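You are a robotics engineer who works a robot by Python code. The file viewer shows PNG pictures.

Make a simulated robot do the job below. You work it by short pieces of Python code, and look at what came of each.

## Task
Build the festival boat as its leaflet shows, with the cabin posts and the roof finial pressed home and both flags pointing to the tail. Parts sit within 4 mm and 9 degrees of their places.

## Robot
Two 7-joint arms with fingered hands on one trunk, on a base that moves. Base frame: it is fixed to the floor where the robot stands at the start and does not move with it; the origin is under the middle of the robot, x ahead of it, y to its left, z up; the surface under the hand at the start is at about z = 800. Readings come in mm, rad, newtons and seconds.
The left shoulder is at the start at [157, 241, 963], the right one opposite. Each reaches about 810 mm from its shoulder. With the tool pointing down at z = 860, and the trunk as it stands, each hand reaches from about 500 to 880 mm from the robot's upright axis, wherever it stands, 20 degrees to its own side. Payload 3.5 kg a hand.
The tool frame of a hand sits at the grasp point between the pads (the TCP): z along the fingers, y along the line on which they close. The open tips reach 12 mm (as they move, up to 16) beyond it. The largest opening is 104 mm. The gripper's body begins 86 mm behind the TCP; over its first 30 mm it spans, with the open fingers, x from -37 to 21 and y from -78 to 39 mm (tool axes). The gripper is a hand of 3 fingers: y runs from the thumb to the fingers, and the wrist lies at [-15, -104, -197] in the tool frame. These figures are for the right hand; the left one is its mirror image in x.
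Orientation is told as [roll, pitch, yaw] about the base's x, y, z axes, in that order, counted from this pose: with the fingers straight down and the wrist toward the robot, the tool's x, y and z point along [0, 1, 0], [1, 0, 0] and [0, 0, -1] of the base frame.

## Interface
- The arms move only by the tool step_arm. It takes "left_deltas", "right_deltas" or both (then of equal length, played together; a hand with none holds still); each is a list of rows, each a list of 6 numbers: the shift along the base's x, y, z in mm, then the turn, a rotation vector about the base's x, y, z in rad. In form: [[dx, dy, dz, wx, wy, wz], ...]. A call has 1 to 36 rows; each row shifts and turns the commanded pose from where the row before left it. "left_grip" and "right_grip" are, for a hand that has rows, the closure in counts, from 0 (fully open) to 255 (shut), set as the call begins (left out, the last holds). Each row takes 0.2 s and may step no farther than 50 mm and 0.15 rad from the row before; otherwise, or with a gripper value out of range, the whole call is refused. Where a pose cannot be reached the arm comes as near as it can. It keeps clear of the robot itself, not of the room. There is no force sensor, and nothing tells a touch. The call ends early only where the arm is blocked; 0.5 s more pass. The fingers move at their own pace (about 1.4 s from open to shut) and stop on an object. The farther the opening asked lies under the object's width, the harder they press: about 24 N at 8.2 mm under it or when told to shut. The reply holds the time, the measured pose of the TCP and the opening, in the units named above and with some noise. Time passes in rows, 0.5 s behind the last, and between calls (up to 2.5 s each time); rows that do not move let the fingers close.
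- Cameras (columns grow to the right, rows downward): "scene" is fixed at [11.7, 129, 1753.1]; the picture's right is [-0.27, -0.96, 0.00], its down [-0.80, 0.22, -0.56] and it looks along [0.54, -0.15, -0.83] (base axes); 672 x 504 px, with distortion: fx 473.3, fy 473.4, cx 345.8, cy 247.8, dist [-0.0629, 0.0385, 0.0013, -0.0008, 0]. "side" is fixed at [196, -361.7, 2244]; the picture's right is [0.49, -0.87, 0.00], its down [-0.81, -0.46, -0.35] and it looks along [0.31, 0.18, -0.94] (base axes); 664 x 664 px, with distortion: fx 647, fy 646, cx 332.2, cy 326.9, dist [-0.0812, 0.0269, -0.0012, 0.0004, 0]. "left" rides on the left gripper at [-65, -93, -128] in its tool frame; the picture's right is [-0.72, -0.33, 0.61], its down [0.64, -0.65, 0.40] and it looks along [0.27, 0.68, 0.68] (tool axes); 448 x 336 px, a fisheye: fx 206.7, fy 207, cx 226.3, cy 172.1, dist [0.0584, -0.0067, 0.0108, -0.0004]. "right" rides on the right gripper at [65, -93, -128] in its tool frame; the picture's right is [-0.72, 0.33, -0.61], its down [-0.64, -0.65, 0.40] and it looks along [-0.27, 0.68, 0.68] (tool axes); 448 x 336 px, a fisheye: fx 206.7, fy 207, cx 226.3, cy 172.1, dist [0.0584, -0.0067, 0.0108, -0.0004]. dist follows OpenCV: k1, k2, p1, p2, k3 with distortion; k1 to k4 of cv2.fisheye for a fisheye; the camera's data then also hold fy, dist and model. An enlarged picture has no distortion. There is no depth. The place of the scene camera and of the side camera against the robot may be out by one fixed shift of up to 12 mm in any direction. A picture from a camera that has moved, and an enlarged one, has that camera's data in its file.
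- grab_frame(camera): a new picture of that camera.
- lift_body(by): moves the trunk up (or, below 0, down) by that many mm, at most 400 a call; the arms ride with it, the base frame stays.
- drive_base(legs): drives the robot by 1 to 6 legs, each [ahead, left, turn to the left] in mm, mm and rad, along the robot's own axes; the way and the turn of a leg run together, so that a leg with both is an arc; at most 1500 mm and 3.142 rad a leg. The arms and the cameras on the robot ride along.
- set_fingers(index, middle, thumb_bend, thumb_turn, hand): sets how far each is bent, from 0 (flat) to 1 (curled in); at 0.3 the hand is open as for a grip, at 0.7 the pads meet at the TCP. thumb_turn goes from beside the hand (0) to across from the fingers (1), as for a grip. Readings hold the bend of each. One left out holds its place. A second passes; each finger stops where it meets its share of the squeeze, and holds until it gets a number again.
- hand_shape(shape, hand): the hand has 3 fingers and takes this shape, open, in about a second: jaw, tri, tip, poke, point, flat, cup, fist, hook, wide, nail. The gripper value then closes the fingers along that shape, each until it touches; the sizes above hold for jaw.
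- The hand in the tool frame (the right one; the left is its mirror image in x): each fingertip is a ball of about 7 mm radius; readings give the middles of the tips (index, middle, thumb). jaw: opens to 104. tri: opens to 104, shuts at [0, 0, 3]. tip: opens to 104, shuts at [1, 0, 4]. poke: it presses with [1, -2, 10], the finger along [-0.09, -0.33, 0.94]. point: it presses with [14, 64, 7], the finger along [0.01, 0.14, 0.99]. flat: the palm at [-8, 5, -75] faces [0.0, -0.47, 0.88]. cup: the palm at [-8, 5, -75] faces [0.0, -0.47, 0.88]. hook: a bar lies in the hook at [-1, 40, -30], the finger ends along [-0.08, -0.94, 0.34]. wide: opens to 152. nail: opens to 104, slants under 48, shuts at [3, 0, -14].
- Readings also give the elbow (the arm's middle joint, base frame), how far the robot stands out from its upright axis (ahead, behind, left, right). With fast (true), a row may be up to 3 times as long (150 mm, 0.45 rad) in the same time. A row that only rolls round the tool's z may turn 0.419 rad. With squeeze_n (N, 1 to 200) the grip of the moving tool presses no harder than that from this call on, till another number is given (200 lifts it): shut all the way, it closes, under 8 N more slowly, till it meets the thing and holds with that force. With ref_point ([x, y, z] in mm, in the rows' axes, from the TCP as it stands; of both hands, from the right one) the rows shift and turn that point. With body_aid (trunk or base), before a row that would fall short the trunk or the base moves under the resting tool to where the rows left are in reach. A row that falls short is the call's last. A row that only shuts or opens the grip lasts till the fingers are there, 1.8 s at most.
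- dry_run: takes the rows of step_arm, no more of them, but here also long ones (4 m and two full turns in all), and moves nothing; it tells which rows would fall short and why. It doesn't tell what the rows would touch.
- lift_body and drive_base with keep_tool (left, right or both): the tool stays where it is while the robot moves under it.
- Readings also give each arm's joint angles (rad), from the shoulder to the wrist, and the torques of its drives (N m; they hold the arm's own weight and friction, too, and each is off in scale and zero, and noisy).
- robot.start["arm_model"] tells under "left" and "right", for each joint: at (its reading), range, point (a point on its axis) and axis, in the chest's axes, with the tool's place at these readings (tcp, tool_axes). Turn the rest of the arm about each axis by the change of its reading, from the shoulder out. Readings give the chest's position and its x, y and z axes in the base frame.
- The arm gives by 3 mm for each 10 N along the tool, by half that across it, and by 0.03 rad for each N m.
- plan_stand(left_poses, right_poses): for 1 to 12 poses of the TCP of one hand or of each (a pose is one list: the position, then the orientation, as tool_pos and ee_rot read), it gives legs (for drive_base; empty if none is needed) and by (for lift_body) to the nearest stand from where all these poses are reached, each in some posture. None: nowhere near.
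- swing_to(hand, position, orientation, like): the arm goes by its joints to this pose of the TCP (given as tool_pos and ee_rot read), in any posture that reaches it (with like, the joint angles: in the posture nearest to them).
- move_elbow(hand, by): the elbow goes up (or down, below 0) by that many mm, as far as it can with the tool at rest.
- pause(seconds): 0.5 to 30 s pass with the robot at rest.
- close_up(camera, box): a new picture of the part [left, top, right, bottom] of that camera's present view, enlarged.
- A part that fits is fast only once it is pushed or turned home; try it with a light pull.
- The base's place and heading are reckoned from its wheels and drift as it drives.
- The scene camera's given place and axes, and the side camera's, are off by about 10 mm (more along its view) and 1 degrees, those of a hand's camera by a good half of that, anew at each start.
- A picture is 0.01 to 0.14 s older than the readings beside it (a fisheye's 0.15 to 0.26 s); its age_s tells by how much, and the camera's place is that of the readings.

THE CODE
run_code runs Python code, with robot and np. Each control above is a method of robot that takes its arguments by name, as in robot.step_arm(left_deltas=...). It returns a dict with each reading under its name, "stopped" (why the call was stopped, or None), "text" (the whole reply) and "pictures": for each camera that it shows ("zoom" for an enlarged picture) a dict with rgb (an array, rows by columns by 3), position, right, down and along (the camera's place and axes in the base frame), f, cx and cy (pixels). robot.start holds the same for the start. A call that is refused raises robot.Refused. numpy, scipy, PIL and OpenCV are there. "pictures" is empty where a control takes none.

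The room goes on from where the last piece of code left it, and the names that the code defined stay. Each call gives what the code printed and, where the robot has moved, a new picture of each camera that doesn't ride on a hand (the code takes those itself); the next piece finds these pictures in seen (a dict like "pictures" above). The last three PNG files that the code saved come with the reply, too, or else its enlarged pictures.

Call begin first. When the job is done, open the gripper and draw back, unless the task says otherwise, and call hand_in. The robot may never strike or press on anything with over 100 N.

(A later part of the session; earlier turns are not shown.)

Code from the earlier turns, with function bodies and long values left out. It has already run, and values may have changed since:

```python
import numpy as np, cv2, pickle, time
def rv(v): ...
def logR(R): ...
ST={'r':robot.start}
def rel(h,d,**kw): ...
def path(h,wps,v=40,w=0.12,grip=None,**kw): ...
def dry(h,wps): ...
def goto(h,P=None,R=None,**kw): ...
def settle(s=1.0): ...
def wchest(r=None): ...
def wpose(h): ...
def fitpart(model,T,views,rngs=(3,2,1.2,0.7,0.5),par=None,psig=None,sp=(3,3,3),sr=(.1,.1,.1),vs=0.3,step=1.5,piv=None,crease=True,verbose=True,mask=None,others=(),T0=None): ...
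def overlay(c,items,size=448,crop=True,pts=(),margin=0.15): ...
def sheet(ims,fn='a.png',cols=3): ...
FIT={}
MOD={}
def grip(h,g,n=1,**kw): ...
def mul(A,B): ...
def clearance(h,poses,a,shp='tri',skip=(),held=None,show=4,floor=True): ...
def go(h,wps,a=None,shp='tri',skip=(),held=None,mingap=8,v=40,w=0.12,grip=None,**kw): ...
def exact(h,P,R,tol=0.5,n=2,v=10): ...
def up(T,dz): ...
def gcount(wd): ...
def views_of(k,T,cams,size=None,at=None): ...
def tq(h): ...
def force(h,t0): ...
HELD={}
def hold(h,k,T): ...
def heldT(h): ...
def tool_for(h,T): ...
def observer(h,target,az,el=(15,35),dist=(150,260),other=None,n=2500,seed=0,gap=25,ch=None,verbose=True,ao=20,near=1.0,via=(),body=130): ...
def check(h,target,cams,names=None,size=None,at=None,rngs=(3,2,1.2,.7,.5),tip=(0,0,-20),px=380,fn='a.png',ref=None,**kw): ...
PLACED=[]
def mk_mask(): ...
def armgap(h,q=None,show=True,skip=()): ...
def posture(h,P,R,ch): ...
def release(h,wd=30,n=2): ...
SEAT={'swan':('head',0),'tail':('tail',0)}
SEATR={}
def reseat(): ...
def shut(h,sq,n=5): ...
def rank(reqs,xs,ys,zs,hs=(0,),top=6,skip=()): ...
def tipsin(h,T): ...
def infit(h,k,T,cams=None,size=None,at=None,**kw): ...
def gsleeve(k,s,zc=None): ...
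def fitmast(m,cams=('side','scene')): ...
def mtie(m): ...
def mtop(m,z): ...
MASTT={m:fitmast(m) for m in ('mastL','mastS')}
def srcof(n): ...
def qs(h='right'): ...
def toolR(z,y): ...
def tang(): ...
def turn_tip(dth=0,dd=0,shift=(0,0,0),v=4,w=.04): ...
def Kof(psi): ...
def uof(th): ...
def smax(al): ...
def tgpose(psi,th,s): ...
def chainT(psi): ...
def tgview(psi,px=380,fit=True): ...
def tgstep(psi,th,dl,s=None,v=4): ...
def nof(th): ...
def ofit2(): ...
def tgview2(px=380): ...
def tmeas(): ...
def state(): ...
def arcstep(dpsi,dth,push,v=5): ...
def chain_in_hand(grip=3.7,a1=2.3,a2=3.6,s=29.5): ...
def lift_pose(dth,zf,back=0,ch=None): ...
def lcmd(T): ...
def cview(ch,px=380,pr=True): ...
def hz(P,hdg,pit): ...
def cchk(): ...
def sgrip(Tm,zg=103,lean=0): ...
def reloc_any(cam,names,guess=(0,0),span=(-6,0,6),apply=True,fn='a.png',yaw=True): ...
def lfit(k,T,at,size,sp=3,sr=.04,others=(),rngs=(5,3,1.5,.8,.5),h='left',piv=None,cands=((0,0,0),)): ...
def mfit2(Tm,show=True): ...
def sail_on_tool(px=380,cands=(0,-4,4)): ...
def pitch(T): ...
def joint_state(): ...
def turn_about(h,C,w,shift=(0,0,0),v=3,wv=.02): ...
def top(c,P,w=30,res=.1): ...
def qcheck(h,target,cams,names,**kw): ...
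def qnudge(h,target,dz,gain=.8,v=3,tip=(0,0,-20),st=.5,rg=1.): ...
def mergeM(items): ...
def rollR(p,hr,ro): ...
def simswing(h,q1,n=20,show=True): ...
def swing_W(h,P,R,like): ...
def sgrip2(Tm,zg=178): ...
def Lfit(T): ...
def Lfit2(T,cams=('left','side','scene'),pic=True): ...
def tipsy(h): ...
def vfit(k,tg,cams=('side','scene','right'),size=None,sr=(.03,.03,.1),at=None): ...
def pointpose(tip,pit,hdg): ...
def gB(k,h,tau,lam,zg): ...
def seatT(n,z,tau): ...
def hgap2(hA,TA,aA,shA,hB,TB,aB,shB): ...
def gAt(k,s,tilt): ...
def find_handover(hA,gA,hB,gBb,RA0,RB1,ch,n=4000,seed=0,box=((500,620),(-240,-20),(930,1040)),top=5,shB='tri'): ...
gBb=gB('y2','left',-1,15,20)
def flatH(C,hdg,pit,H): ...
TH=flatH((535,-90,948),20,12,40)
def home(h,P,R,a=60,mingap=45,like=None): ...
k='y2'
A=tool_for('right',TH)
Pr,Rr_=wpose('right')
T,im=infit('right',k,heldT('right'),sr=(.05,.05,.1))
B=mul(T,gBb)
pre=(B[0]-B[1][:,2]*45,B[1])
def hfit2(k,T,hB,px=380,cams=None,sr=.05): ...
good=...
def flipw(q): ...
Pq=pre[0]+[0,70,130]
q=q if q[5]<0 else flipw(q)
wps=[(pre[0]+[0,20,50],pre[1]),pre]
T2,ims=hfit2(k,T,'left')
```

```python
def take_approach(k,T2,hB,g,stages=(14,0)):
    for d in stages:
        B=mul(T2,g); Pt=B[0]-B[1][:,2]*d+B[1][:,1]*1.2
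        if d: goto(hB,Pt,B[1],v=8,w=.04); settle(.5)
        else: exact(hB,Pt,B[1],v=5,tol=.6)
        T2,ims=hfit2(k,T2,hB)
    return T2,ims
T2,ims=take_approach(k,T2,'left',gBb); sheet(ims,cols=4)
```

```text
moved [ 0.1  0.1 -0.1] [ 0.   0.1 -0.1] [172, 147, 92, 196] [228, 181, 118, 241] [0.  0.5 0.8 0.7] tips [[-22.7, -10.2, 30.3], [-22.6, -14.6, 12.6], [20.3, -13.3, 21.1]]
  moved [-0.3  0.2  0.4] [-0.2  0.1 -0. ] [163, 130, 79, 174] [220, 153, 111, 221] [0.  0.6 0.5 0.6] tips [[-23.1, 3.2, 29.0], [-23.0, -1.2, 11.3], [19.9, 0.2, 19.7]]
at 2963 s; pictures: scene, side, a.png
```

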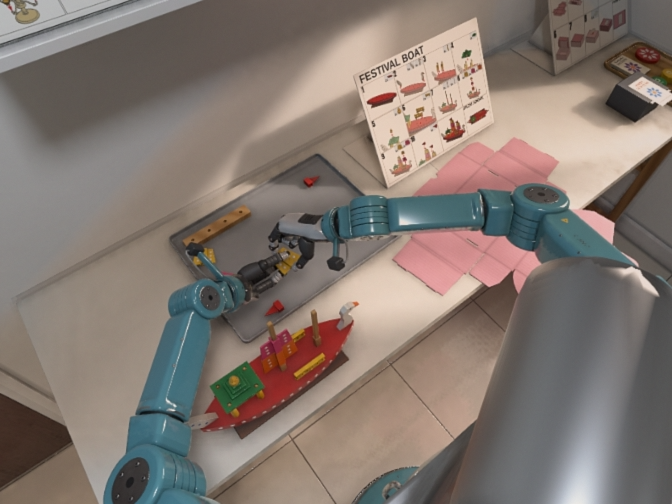

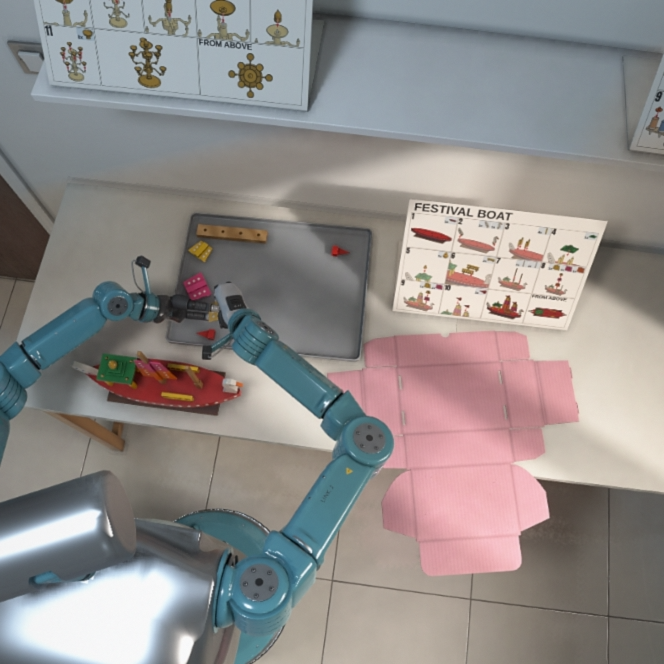

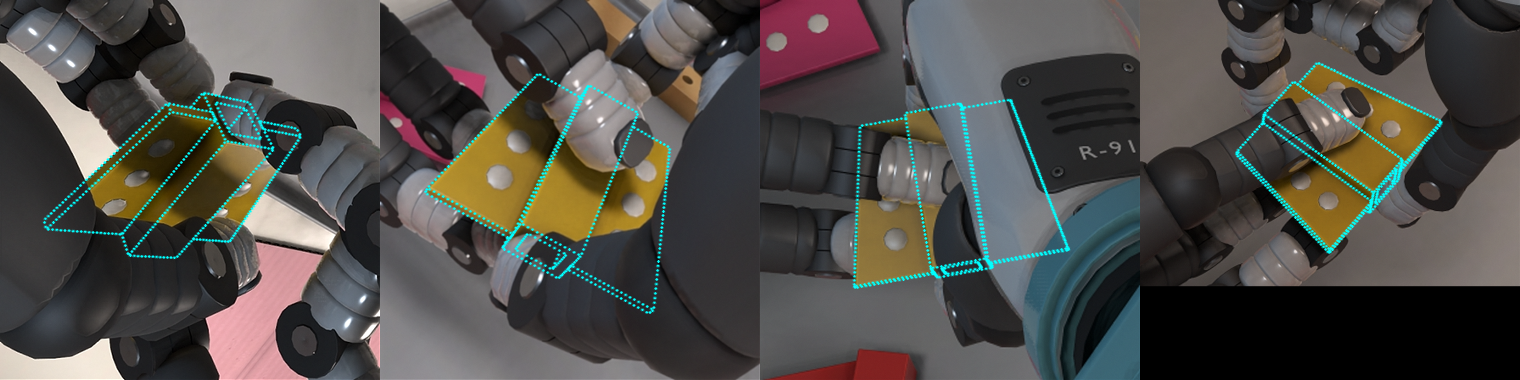

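```python
def centre_tips(hB,T2,want=(0,0.3),v=3):
    tp=np.array(tipsin(hB,T2)); f=tp[:2].mean(0) if ST['r'][hB+'_shape']=='tri' else tp[0]; mid=(f+tp[2])/2; d=np.array([want[0]-mid[0],want[1]-mid[1],0]); print('  mid',mid.round(1))
    if np.linalg.norm(d)>.7: rel(hB,T2[1]@d*.85,v=v)
centre_tips('left',T2); grip('left',gcount(20),n=1); shut('left',4); print(ST['r']['left_fingertips'],ST['r']['right_fingertips'])
T2,ims=hfit2(k,T2,'left'); print('A tips',np.round(tipsin('right',T2),1).tolist()); sheet(ims,cols=4)
```

```text
mid [-1.6  0.6 19.9]
[[-9.6, 9.9, 3.7], [8.9, 9.5, 4.0], [0.3, -15.8, 2.5]] [[0.3, 21.4, 4.2], [-9.0, -2.9, -54.9], [0.0, -27.4, 3.1]]
  moved [ 0.8 -0.1  0.7] [-2.1 -0.6 -0.1] [131, 123, 77, 174] [180, 145, 111, 220] [0.  0.9 0.9 0.9] tips [[-12.8, 2.4, 28.4], [-12.2, -2.2, 10.5], [13.0, -0.2, 19.1]]
A tips [[0.3, -0.6, 42.5], [52.4, 27.2, 16.3], [-0.3, -0.4, -6.3]]
at 2967 s; pictures: scene, side, a.png
```

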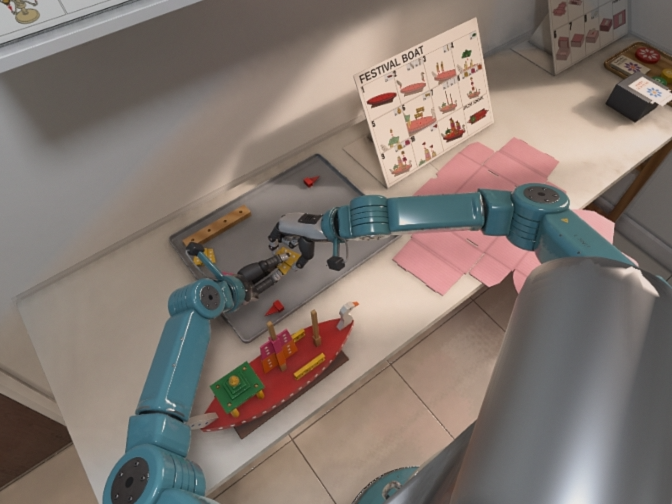

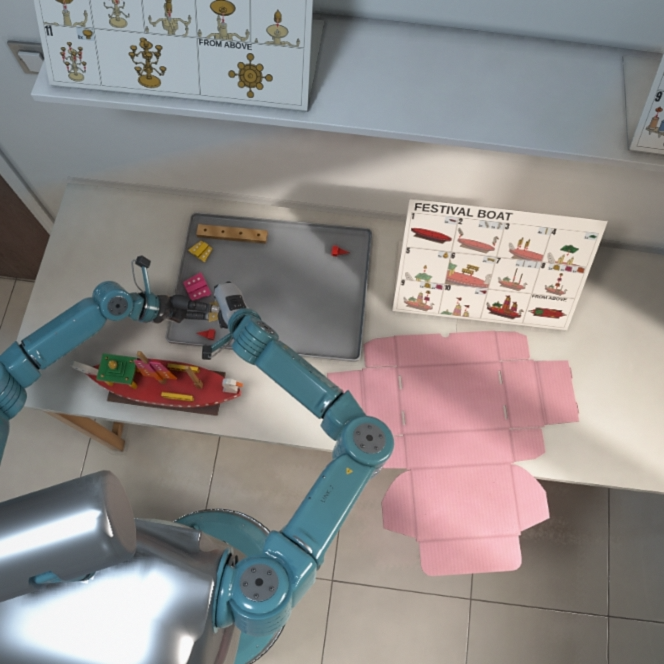

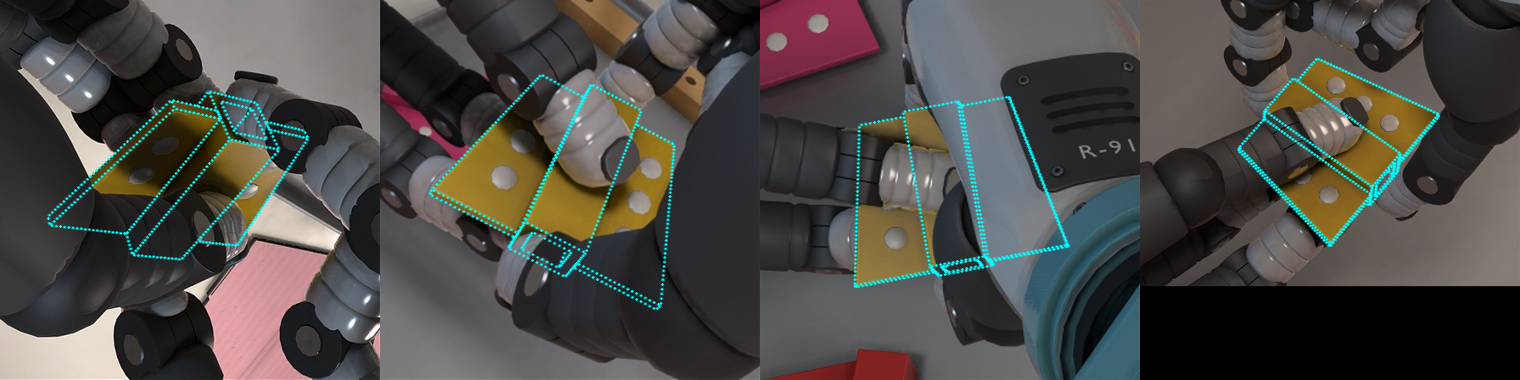

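```python
grip('left',255,n=2,squeeze_n=9); release('right',60,n=3); settle(.5)
Pr,Rr_=wpose('right'); path('right',[(Pr-Rr_[:,2]*20,Rr_)],v=6); path('right',[(Pr-Rr_[:,2]*70+[0,-30,0],Rr_)],v=15); settle(.5)
T2,ims=hfit2(k,T2,'left'); hold('left',k,T2); FIT[k]=T2; sheet(ims,cols=4)
S1=seatT('main',145,-1); top_=seatT('main',203,-1); Tf=tool_for('left',top_); print(Tf)
ob=observer('right',top_[0],(-150,-60),el=(-5,20),dist=(170,280),other=[(Tf[0]+[0,0,dz],Tf[1]) for dz in (-58,0,40)],gap=35)
```

```text
moved [-0.7 -0.2  1.4] [0.9 0.5 0. ] [224, 303, 233, 220] [284, 341, 331, 341] [0.  0.7 0.9 0.7] tips [[-12.9, 3.5, 26.5], [-13.1, -1.3, 10.6], [13.2, 0.6, 18.5]]
(array([ 386.85,   22.27, 1073.26]), array([[-0.01,  1.  ,  0.07],
       [ 0.26,  0.07, -0.96],
       [-0.97,  0.01, -0.26]]))
 observer [ 467.65  -59.15 1059.74] az,el [-101.58   18.02] d 178 margin 0.64 rot 0.58
at 2973 s; pictures: scene, side, a.png
```

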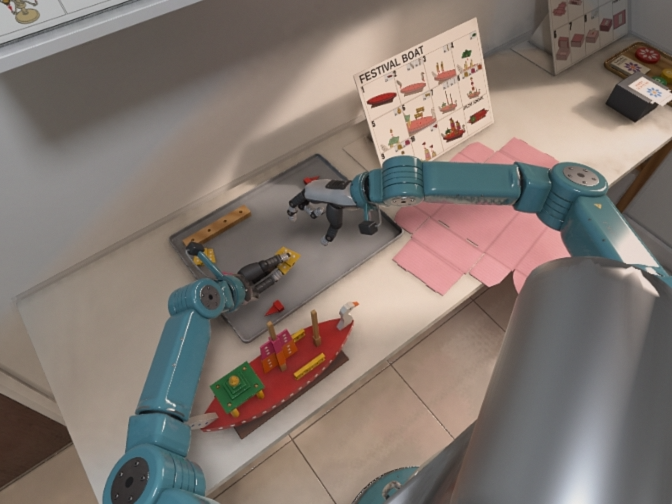

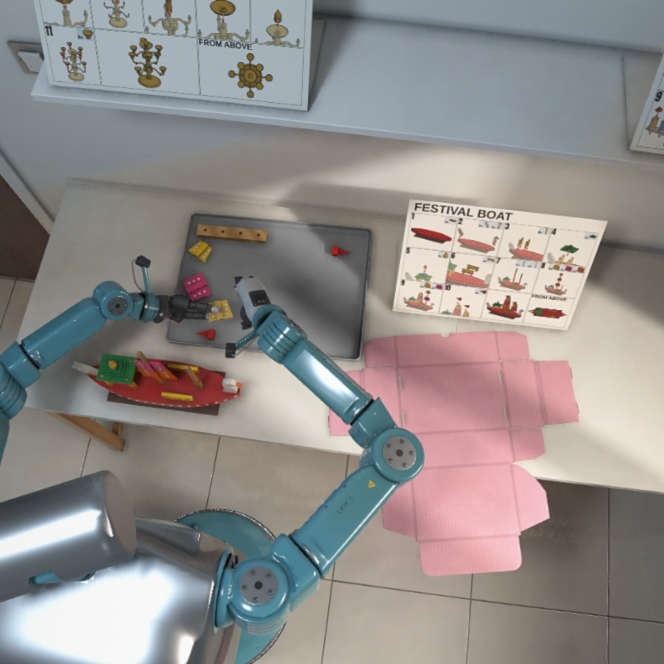

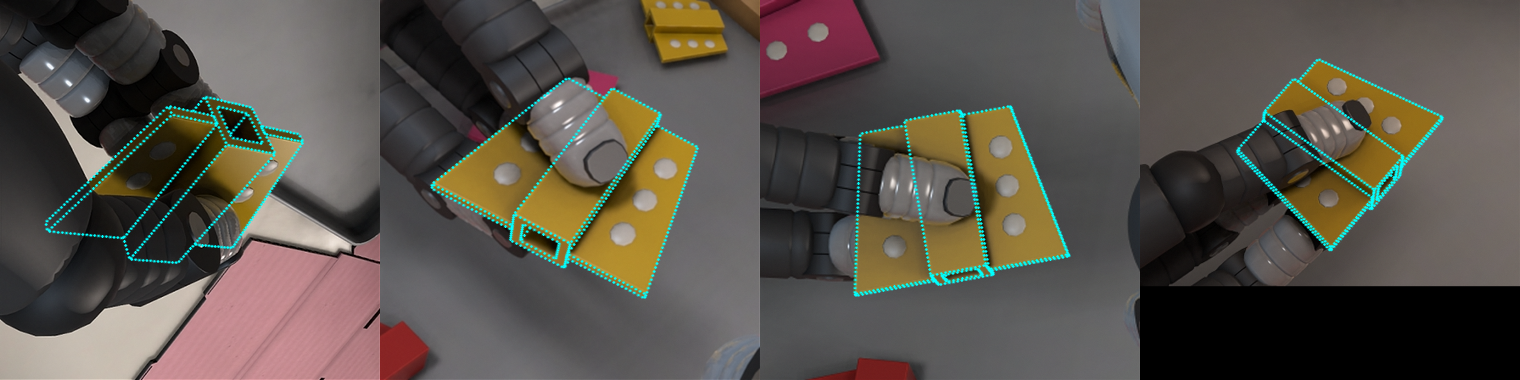

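```python
Pr,Rr_=wpose('right'); go('right',[(Pr+[-20,-80,60],Rr_)],shp='tip',v=25,skip=(k,))
Pl,Rl=wpose('left'); wps=[(Pl+[0,20,80],Rl),(np.array([480,10,1110.]),Tf[1]),up(Tf,40),up(Tf,25)]
go('left',wps,a=14,held=HELD['left'],v=20,w=.08); qs('left'); armgap('left')
go('right',[(ob[0]+[10,-60,20],ob[1]),ob],shp='tip',v=25,skip=(k,)); settle(.6); armgap('right')
MASTT['mastL']=fitmast('mastL',('side','scene','right'))
cams=['right','left','side','scene']; kw=dict(size=75,at=(0,0,8),tip=(0,0,0),px=380,rngs=(4,2.5,1.5,1,.7,.5),step=1.)
Tt=(mtop('mastL',202.6)[0],S1[1]); FIT[k]=heldT('left'); e,ang=check('left',Tt,cams,mtie('mastL'),**kw)
```

```text
gaps: floor 197.1 (thumb @0), swan inf (index @0), mastS inf (index @0)
 gaps: mastL 25.5 (part @21), pink2 71.7 (palm @0), flag1 80.4 (middle @0)
 q [ 0.87  1.15 -0.97  2.29  0.7  -0.32  1.95] elb [  98.  445. 1126.] tcp [ 385.4   24.5 1099. ] chest [ -23.  -76. 1223.] [-317.0, 437.0] [618.0, 240.0, 577.0, 541.0]
 arm left finial 193, mastL 193, pink2 203
 gaps: mastS 61.5 (thumb @8), pink2 89.9 (thumb @8), mastL 99.3 (thumb @8)
 arm right mastS 185, swan 187, mastL 233
  mastL foot [-0.1  -0.14 -0.04] top [-0.01  0.33 -0.04] ang [-0.13  0.03  0.9 ] [135, 107, 110] [188, 160, 169]
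 tie right 242/346 [-0.03  0.42 -1.11]
 tie left 160/386 [-0.9  -0.57  0.  ]
 fit inl ['ri 215/272', 'le 241/280', 'si 312/418', 'sc 273/338'] sd [0.08 0.09 0.11] [0.12 0.09 0.1 ] shift [0.11 0.28 0.11 0.05]
 in hand shifted [-0.87 -1.07 -0.26] [0.16 0.6  0.57] 
 TIP-target [-2.1   0.85 26.88] ang [0.28 0.74 0.39]
at 2984 s; pictures: scene, side, a.png
```

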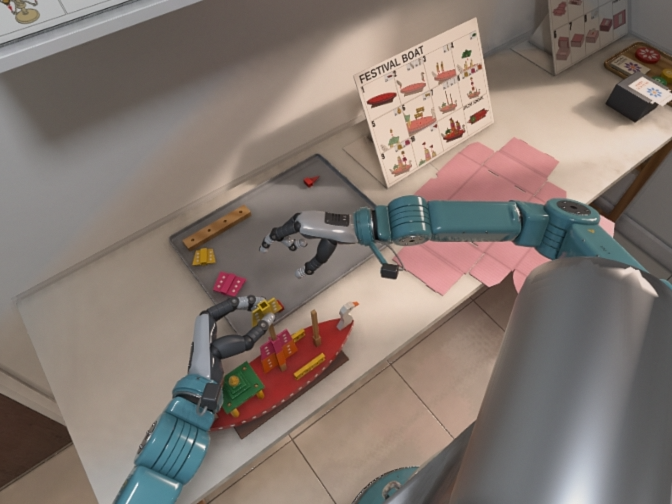

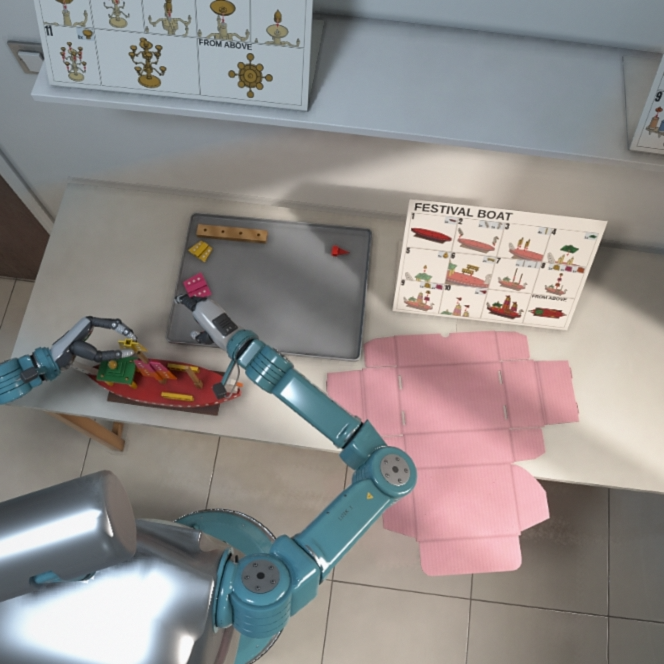

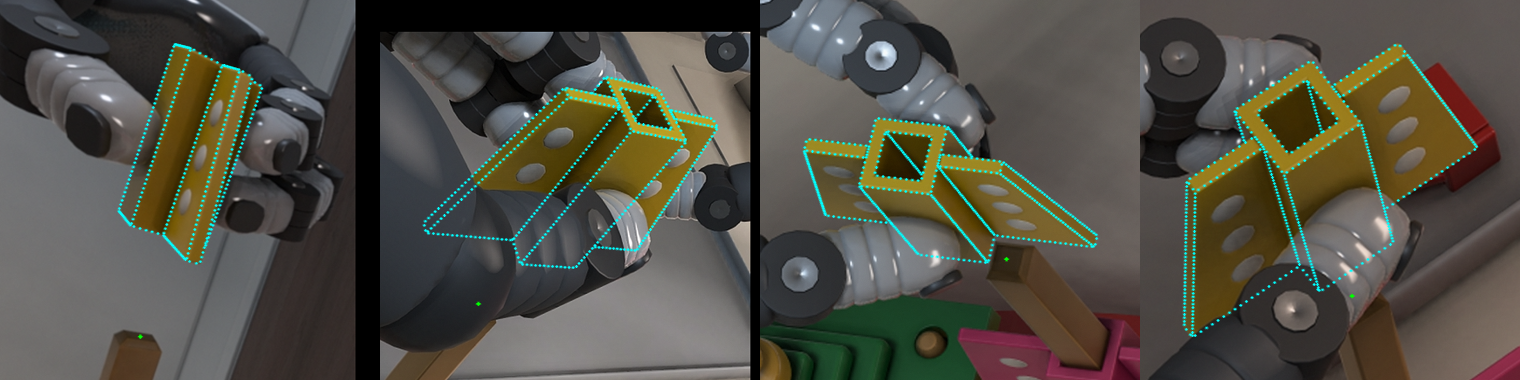

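```python
def thread(h,m,Tt,cams,kw,dzs=(10,3.5),tol=.8,depth=6):
    for dz in dzs: qnudge(h,Tt,dz,tip=(0,0,0)); e,ang=qcheck(h,Tt,cams,mtie(m),**kw)
    for it in range(5):
        if np.linalg.norm(e[:2])<tol and np.abs(ang[:2]).max()<2 and abs(ang[2])<3.5: break
        qnudge(h,Tt,dzs[-1]-.5,tip=(0,0,0),gain=.7); e,ang=qcheck(h,Tt,cams,mtie(m),**kw)
    else: print('not centred'); return None
    t0=tq(h); ST['t0']=t0; rel(h,[-e[0]*.5,-e[1]*.5,-(e[2]+2)],v=2); F=force(h,t0); print(' F',F.round(1))
    if F[2]<1.8: rel(h,[0,0,-(depth-2)],v=2); print(' F',force(h,t0).round(1))
    e,ang=qcheck(h,Tt,cams,None,**kw); return e
e=thread('left','mastL',Tt,cams,kw)
```

```text
t 2985.0 tip [ 0.32 -1.2  13.78] ang [-0.2  0.4 -0.2] tips x [-12.9 -13.1  11.2] ['ri 244/343', 'le 244/282', 'si 319
  t 2985.9 tip [-0.06  1.22  5.19] ang [ 0.2  1.4 -1. ] tips x [-12.3 -12.7  11.4] ['ri 121/343', 'le 247/286', 'si 333
  t 2986.5 tip [0.37 0.86 3.7 ] ang [ 0.2  0.2 -0.1] tips x [-12.  -12.5  11.5] ['ri 238/352', 'le 251/287', 'si 332
  t 2987.0 tip [-0.29 -0.06  3.07] ang [ 0.2 -0.2 -0. ] tips x [-11.9 -12.3  11.7] ['ri 194/352', 'le 254/287', 'si 306
 F [ 0.6 -1.5 -0.5]
 F [-0.1  0.3  0.1]
  t 2988.6 tip [-0.23 -0.45 -5.84] ang [ 0.2  0.  -0.1] tips x [-12.8 -13.3  10.8] ['ri 226/362', 'le 251/286', 'si 328
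at 2989 s; pictures: scene, side, a.png
```

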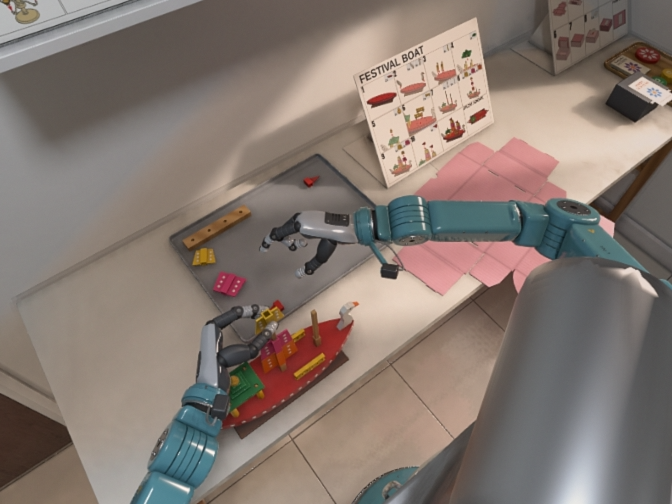

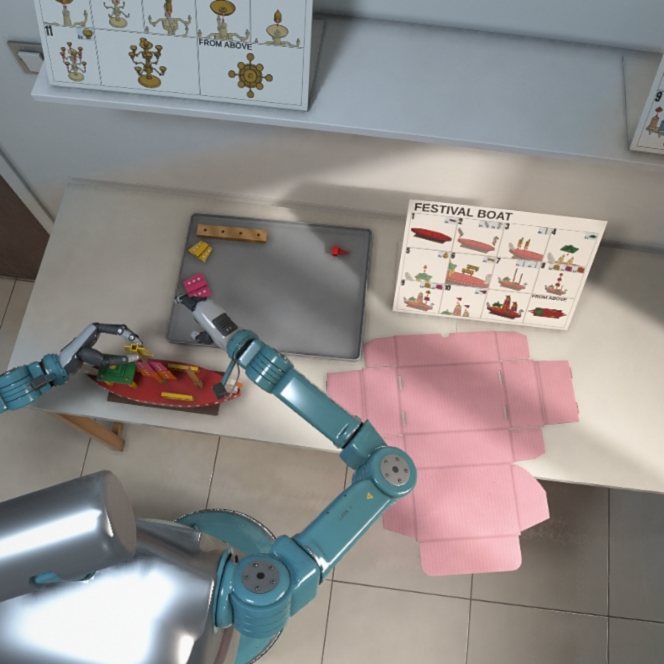

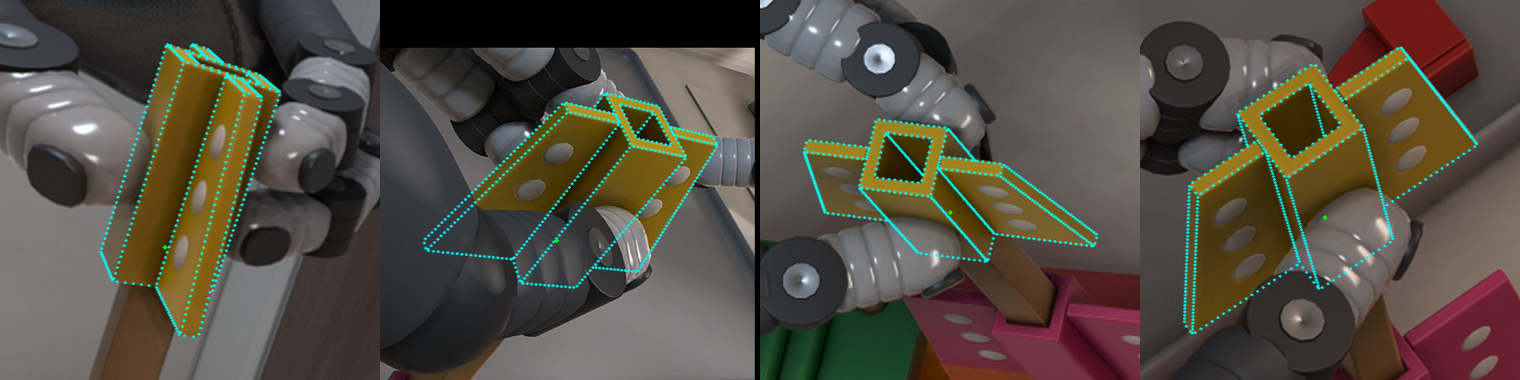

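```python
def slide2(h,m,z1,R,cams,kw,step=13):
    k=HELD[h][0]
    while True:
        z=(FIT[k][0]-MASTT[m][0])[2]
        if z<z1+1.2: return True
        zn=max(z1,z-step); tg=(mtop(m,zn)[0],R); e=tg[0]-FIT[k][0]; e[:2]*=.6; P0=wpose(h)[0]; z0=FIT[k][0][2]
        rel(h,e,v=3.5); F=force(h,ST['t0']); e,ang=qcheck(h,tg,cams,None,**kw); slip=(FIT[k][0][2]-z0)-(wpose(h)[0][2]-P0[2]); print('     z %.1f slip %.1f F'%((FIT[k][0]-MASTT[m][0])[2],slip),F.round(1))
        if slip>3 or np.linalg.norm(e[:2])>3.5 or np.abs(ang[:2]).max()>3.5 or F[2]>3.5: print('STOP'); return False
ok=slide2('left','mastL',146.5,S1[1],cams,kw)
if ok:
    release('left',32,n=3); settle(.5); Pl,Rl=wpose('left'); path('left',[(Pl-Rl[:,2]*45,Rl),(Pl-Rl[:,2]*70+[0,0,30],Rl)],v=10); settle(.5)
    PLACED.append(k); SEAT[k]=('main',145.); SEATR[k]=rv([0,0,np.pi]); reseat()
    ims=vfit(k,FIT[k])+vfit('pink2',FIT['pink2'])[:1]; vfit('orange',FIT['orange']); vfit('mastL',FIT['mastL']); sheet(ims,cols=4)
```

```text
t 2989.6 tip [-0.65 -0.62 -0.64] ang [ 0.6 -0.5  0.3] tips x [-12.6 -11.3  12. ] ['ri 268/397', 'le 252/284', 'si 334
     z 183.1 slip 0.1 F [ 0.5 -0.4 -0.2]
  t 2990.7 tip [-1.2  -0.29 -0.07] ang [ 0.7 -0.4  0.4] tips x [-12.7 -11.4  11.9] ['ri 264/398', 'le 249/283', 'si 322
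     z 170.0 slip -0.4 F [ 1.1 -0.5 -0.2]
  t 2991.9 tip [ 1.25 -0.3   0.86] ang [ 0.6 -0.3  0.4] tips x [-12.8 -11.5  11.8] ['ri 215/351', 'le 198/235', 'si 291
     z 157.9 slip -0.2 F [ 1.3 -0.7  0.1]
  t 2993.0 tip [0.51 0.48 0.24] ang [ 0.6 -0.2  0.5] tips x [-12.7 -11.4  11.9] ['ri 204/340', 'le 206/240', 'si 281
     z 146.7 slip 0.4 F [ 1.9 -0.5 -0. ]
  y2      off [ 0.1 -0.1  0.2] deg [-0.1 -0.   1.3] [235, 236, 163] [273, 307, 247]
  pink2   off [-0.4 -0.5  0.6] deg [-0.2  0.1  0.4] [199, 176, 93] [277, 279, 223]
  orange  off [-0.4 -0.3  0.2] deg [-0.2  0.1  0.4] [263, 249, 161] [310, 333, 257]
  mastL   off [-0.2 -0.2  0.7] deg [-0.1  0.   1.5] [82, 78, 68] [120, 128, 99]
at 2998 s; pictures: scene, side, a.png
```

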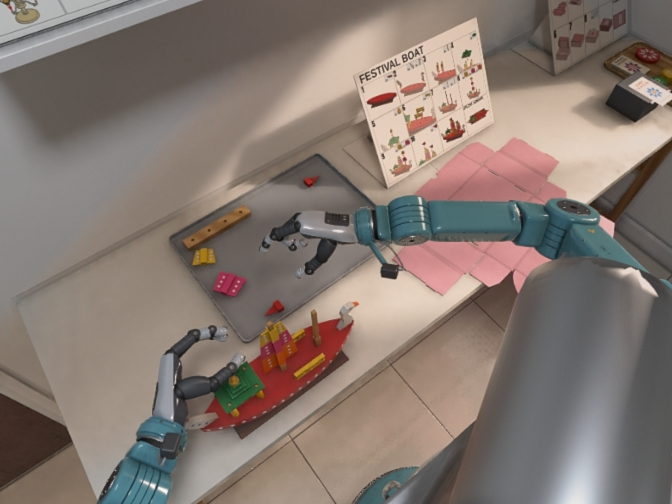

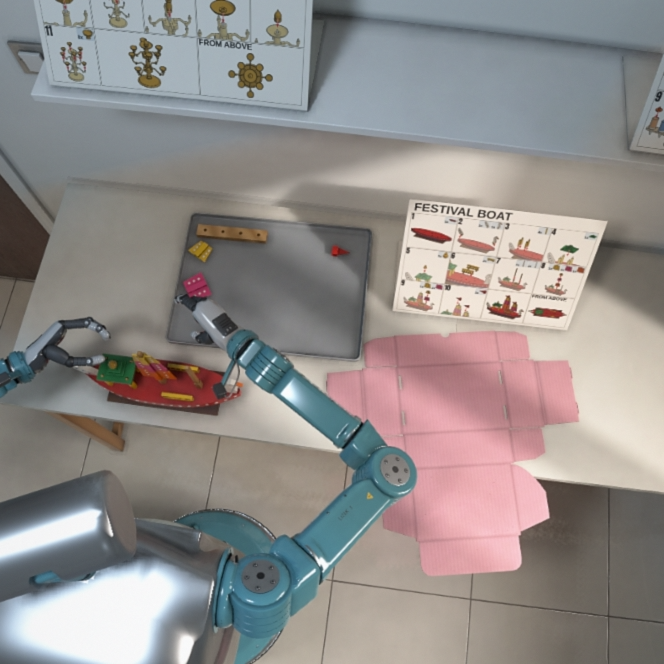

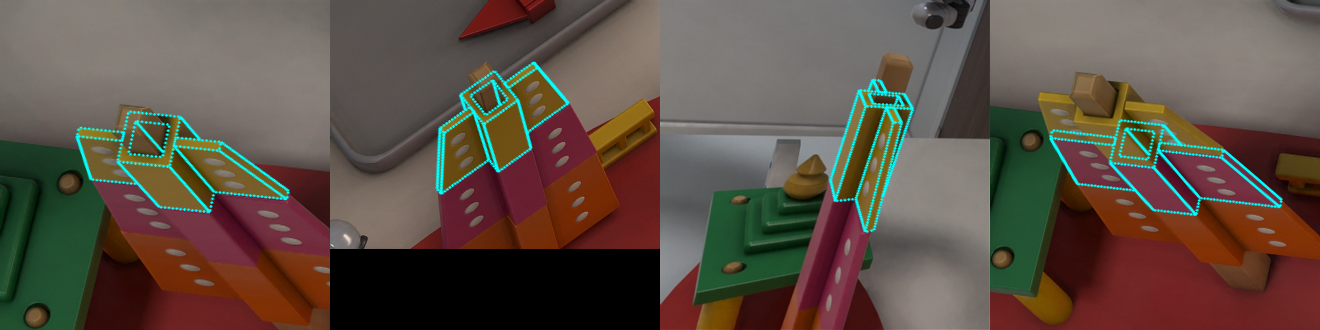

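```python
k='pink1'
for s in (1,-1):
    print('s',s); rank([('left',*mul(FIT[k],gsleeve(k,s)))],(-70,-10,48),(-200,-80,40,160),(1150,1222),hs=(0,.5,-.5),top=3)
for tilt in (15,25,35):
    for zg in (25,32):
        print(tilt,zg,[hgap2('left',gAt(k,-1,tilt),aA,'tip','right',gB(k,'right',-1,20,zg),aB,'tri') for aA,aB in ((30,20),(30,13),(40,13))],gAt(k,-1,tilt)[1][:,2].round(2),gB(k,'right',-1,20,zg)[1][:,2].round(2))
print([hgap2('left',gAt(k,1,-15),aA,'tip','right',gB(k,'right',-1,20,30),aB,'tri') for aA,aB in ((30,20),(30,13),(40,13))])
for lam in (15,22):
  for dz in (0,10,20):
    X=mul(seatT('fore',35+dz,-1),gB(k,'right',-1,lam,32)); p=posture('right',*X,wchest()); print(lam,dz,p[0].round(1),round(p[1],2),end=' '); clearance('right',[X],22,skip=('mastS',))
```

```text
s 1
  stand (48, -200, 1222, -0.5) margin 0.34 armgap 70 mastL
  stand (48, -80, 1222, -0.5) margin 0.28 armgap 80 mastL
  stand (-10, -200, 1150, -0.5) margin 0.27 armgap 81 mastS
s -1
  stand (48, 160, 1222, -0.5) margin 0.92 armgap 135 roof
  stand (48, 160, 1150, -0.5) margin 0.87 armgap 142 roof
  stand (48, 40, 1222, -0.5) margin 0.9 armgap 120 tail
15 25 [(-6.8, 'middle', 'thumb'), (-3.5, 'middle', 'thumb'), (-3.5, 'middle', 'thumb')] [-0.97 -0.26  0.  ] [ 0.   -0.94 -0.34]
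15 32 [(-0.3, 'middle', 'thumb'), (1.9, 'middle', 'thumb'), (1.9, 'middle', 'thumb')] [-0.97 -0.26  0.  ] [ 0.   -0.94 -0.34]
25 25 [(-6.8, 'middle', 'thumb'), (-5.2, 'middle', 'thumb'), (-5.2, 'middle', 'thumb')] [-0.91 -0.42  0.  ] [ 0.   -0.94 -0.34]
25 32 [(-0.4, 'middle', 'thumb'), (1.2, 'middle', 'thumb'), (1.2, 'middle', 'thumb')] [-0.91 -0.42  0.  ] [ 0.   -0.94 -0.34]
35 25 [(-13.7, 'palm', 'cam'), (-13.7, 'palm', 'cam'), (-13.7, 'palm', 'cam')] [-0.82 -0.57  0.  ] [ 0.   -0.94 -0.34]
35 32 [(-9.5, 'palm', 'cam'), (-9.5, 'palm', 'cam'), (-9.5, 'palm', 'cam')] [-0.82 -0.57  0.  ] [ 0.   -0.94 -0.34]
[(6.6, 'middle', 'thumb'), (7.7, 'index', 'index'), (11.2, 'middle', 'thumb')]
15 0 [ 0.4  0.6 -0.8  1.8  1.  -0.3  1. ] 0.67  gaps: swan -4.0 (palm2 @0), rail1 31.7 (middle @0), rail2 39.2 (thumb @0), orange 43.2 (index @0)
15 10 [ 0.4  0.6 -0.8  1.9  1.  -0.3  1. ] 0.64  gaps: swan 3.3 (palm2 @0), rail1 41.2 (middle @0), orange 44.0 (index @0), pink2 45.8 (index @0)
15 20 [ 0.4  0.6 -0.8  1.9  0.9 -0.3  1.1] 0.61  gaps: swan 10.6 (palm2 @0), pink2 44.8 (index @0), orange 44.8 (index @0), rail1 50.9 (middle @0)
22 0 [ 0.3  0.5 -0.7  1.9  0.8 -0.5  1. ] 0.6  gaps: swan 3.6 (palm2 @0), rail1 32.3 (middle @0), rail2 39.3 (thumb @0), orange 42.3 (index @0)
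22 10 [ 0.3  0.5 -0.7  1.9  0.8 -0.5  1.1] 0.57  gaps: swan 10.9 (palm2 @0), rail1 41.8 (middle @0), orange 43.1 (index @0), pink2 44.9 (index @0)
22 20 [ 0.3  0.5 -0.7  2.   0.8 -0.5  1.1] 0.54  gaps: swan 19.3 (palm2 @0), orange 43.8 (index @0), pink2 43.8 (index @0), rail1 51.4 (middle @0)
at 2998 s; pictures: none, as the robot has not moved
```

```python
import time
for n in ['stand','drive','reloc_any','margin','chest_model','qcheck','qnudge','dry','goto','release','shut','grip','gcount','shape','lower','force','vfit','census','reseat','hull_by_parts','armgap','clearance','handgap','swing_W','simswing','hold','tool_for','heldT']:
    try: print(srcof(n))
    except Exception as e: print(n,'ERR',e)
p=robot.grab_frame(camera='scene')['pictures']['scene']
from PIL import Image
Image.fromarray(p['rgb']).save('s.png')
p=robot.grab_frame(camera='side')['pictures']['side']
Image.fromarray(p['rgb']).save('s2.png')
```

```text
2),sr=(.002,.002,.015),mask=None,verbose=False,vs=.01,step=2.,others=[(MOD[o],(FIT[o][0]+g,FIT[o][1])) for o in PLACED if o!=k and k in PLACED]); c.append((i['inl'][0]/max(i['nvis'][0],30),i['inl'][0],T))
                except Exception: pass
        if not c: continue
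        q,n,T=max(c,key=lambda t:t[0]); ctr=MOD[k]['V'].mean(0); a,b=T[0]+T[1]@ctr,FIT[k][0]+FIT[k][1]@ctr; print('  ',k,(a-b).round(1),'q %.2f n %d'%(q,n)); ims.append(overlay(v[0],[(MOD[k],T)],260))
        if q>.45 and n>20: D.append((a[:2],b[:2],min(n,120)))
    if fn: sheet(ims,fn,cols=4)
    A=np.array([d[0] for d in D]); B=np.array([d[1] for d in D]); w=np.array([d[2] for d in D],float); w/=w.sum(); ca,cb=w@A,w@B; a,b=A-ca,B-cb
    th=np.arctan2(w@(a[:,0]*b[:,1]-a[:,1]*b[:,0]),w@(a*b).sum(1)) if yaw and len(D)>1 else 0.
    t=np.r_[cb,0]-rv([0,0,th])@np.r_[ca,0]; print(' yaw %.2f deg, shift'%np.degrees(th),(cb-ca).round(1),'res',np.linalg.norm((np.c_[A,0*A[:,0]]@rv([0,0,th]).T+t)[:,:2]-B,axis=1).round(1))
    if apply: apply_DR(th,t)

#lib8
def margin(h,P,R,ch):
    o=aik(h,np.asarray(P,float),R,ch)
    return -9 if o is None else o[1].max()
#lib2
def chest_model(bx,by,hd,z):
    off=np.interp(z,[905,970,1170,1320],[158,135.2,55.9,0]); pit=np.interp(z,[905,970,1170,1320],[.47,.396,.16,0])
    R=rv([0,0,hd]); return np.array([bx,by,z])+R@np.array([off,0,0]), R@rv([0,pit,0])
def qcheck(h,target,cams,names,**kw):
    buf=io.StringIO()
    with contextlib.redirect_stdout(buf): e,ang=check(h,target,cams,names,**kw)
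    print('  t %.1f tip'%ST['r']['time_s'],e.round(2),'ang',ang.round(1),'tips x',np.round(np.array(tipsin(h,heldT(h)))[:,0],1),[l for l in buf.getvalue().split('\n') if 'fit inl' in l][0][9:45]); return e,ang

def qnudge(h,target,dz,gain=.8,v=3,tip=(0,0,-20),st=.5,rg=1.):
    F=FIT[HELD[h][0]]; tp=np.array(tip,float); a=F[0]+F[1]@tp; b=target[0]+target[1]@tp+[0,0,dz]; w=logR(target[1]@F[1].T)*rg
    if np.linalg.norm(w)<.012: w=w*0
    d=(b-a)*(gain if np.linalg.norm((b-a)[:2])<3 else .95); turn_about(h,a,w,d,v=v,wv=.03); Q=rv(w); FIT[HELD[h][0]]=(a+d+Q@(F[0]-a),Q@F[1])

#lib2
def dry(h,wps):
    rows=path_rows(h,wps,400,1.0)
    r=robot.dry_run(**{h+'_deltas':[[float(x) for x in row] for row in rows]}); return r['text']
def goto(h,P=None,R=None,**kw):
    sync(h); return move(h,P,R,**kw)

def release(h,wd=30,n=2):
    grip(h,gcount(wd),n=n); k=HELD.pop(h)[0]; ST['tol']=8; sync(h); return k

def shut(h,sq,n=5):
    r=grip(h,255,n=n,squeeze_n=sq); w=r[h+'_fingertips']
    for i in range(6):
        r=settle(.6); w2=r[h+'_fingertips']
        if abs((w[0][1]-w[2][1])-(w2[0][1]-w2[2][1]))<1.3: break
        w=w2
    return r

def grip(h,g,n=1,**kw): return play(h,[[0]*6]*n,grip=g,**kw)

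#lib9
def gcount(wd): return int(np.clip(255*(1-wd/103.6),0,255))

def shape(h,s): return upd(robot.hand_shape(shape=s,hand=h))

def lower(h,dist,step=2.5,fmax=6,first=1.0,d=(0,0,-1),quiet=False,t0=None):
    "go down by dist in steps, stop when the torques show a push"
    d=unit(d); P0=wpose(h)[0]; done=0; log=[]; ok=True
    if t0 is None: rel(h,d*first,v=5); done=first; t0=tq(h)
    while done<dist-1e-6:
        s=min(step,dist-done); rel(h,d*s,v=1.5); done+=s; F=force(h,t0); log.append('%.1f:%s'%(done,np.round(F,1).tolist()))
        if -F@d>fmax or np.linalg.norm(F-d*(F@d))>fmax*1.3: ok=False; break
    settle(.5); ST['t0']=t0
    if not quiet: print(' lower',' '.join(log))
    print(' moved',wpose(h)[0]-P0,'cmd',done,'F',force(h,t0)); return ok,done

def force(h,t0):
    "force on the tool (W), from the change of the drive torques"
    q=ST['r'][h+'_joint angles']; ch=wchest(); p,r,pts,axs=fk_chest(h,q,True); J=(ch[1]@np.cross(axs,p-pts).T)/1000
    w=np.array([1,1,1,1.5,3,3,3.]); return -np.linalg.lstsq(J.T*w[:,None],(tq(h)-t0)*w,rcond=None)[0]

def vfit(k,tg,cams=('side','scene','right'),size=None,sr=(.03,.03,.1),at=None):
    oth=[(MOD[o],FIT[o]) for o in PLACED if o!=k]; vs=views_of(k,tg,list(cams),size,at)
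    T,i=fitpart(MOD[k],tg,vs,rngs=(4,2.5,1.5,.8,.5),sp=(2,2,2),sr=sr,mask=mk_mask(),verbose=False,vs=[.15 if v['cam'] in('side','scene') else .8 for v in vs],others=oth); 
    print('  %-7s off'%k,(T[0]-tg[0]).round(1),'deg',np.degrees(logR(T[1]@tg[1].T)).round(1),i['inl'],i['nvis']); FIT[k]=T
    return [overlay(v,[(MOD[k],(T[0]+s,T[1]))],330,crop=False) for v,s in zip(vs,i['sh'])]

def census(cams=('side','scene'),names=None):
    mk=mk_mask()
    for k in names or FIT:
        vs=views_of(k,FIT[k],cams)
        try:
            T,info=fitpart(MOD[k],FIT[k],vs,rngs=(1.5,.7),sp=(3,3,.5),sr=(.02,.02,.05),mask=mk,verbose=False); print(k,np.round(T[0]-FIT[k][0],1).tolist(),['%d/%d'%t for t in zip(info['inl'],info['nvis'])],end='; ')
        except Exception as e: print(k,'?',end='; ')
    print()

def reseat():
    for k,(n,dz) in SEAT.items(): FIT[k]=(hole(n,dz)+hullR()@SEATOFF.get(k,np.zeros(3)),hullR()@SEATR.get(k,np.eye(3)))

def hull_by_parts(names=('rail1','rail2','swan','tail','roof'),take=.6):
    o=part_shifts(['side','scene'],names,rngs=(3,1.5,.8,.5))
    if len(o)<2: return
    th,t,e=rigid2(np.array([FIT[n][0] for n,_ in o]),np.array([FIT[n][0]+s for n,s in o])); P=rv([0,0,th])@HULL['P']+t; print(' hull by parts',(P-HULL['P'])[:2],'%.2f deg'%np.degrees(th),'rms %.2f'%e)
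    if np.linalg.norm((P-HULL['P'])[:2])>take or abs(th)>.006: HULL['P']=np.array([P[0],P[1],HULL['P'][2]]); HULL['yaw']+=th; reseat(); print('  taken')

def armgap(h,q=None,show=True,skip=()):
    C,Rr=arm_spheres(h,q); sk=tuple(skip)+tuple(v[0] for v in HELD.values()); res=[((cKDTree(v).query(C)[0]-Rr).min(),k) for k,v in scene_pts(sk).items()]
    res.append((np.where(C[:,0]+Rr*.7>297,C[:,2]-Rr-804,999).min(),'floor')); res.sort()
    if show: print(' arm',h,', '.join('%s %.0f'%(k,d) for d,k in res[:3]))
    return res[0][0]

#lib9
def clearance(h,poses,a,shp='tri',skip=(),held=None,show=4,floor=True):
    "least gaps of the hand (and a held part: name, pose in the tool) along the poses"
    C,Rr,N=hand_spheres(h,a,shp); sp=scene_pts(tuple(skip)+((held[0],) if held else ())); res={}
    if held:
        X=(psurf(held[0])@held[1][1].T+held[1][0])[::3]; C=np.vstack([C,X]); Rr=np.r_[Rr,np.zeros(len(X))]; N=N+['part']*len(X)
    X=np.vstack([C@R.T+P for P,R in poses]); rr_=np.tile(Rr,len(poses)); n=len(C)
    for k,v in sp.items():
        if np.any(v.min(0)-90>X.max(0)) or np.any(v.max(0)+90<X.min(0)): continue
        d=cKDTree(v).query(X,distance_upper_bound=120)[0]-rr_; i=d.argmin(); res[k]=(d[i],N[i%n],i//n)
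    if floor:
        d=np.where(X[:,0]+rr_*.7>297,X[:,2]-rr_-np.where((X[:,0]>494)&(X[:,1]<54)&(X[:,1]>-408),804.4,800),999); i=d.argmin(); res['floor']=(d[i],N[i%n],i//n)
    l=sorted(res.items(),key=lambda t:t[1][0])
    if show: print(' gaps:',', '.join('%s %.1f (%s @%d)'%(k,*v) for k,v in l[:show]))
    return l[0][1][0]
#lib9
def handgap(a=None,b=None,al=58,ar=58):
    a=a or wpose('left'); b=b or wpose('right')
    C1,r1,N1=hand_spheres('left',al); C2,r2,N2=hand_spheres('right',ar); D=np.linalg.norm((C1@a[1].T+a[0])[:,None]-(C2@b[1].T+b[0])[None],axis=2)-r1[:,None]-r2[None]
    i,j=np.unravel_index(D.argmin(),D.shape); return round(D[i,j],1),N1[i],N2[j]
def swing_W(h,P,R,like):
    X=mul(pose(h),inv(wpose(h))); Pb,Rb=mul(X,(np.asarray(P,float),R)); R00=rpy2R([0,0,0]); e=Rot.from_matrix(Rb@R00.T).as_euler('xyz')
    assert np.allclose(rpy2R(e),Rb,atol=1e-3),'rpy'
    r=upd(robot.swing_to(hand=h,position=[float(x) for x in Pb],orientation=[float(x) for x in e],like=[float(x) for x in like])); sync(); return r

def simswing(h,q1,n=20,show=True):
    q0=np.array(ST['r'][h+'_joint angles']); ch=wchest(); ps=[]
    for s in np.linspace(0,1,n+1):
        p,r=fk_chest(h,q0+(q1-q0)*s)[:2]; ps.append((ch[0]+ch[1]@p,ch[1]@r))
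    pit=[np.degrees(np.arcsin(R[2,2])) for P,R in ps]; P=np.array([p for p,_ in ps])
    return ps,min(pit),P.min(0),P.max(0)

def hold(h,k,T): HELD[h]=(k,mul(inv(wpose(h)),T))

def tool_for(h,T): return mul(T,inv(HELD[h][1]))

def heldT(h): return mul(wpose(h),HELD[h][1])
at 2998 s; pictures: s.png, s2.png
```

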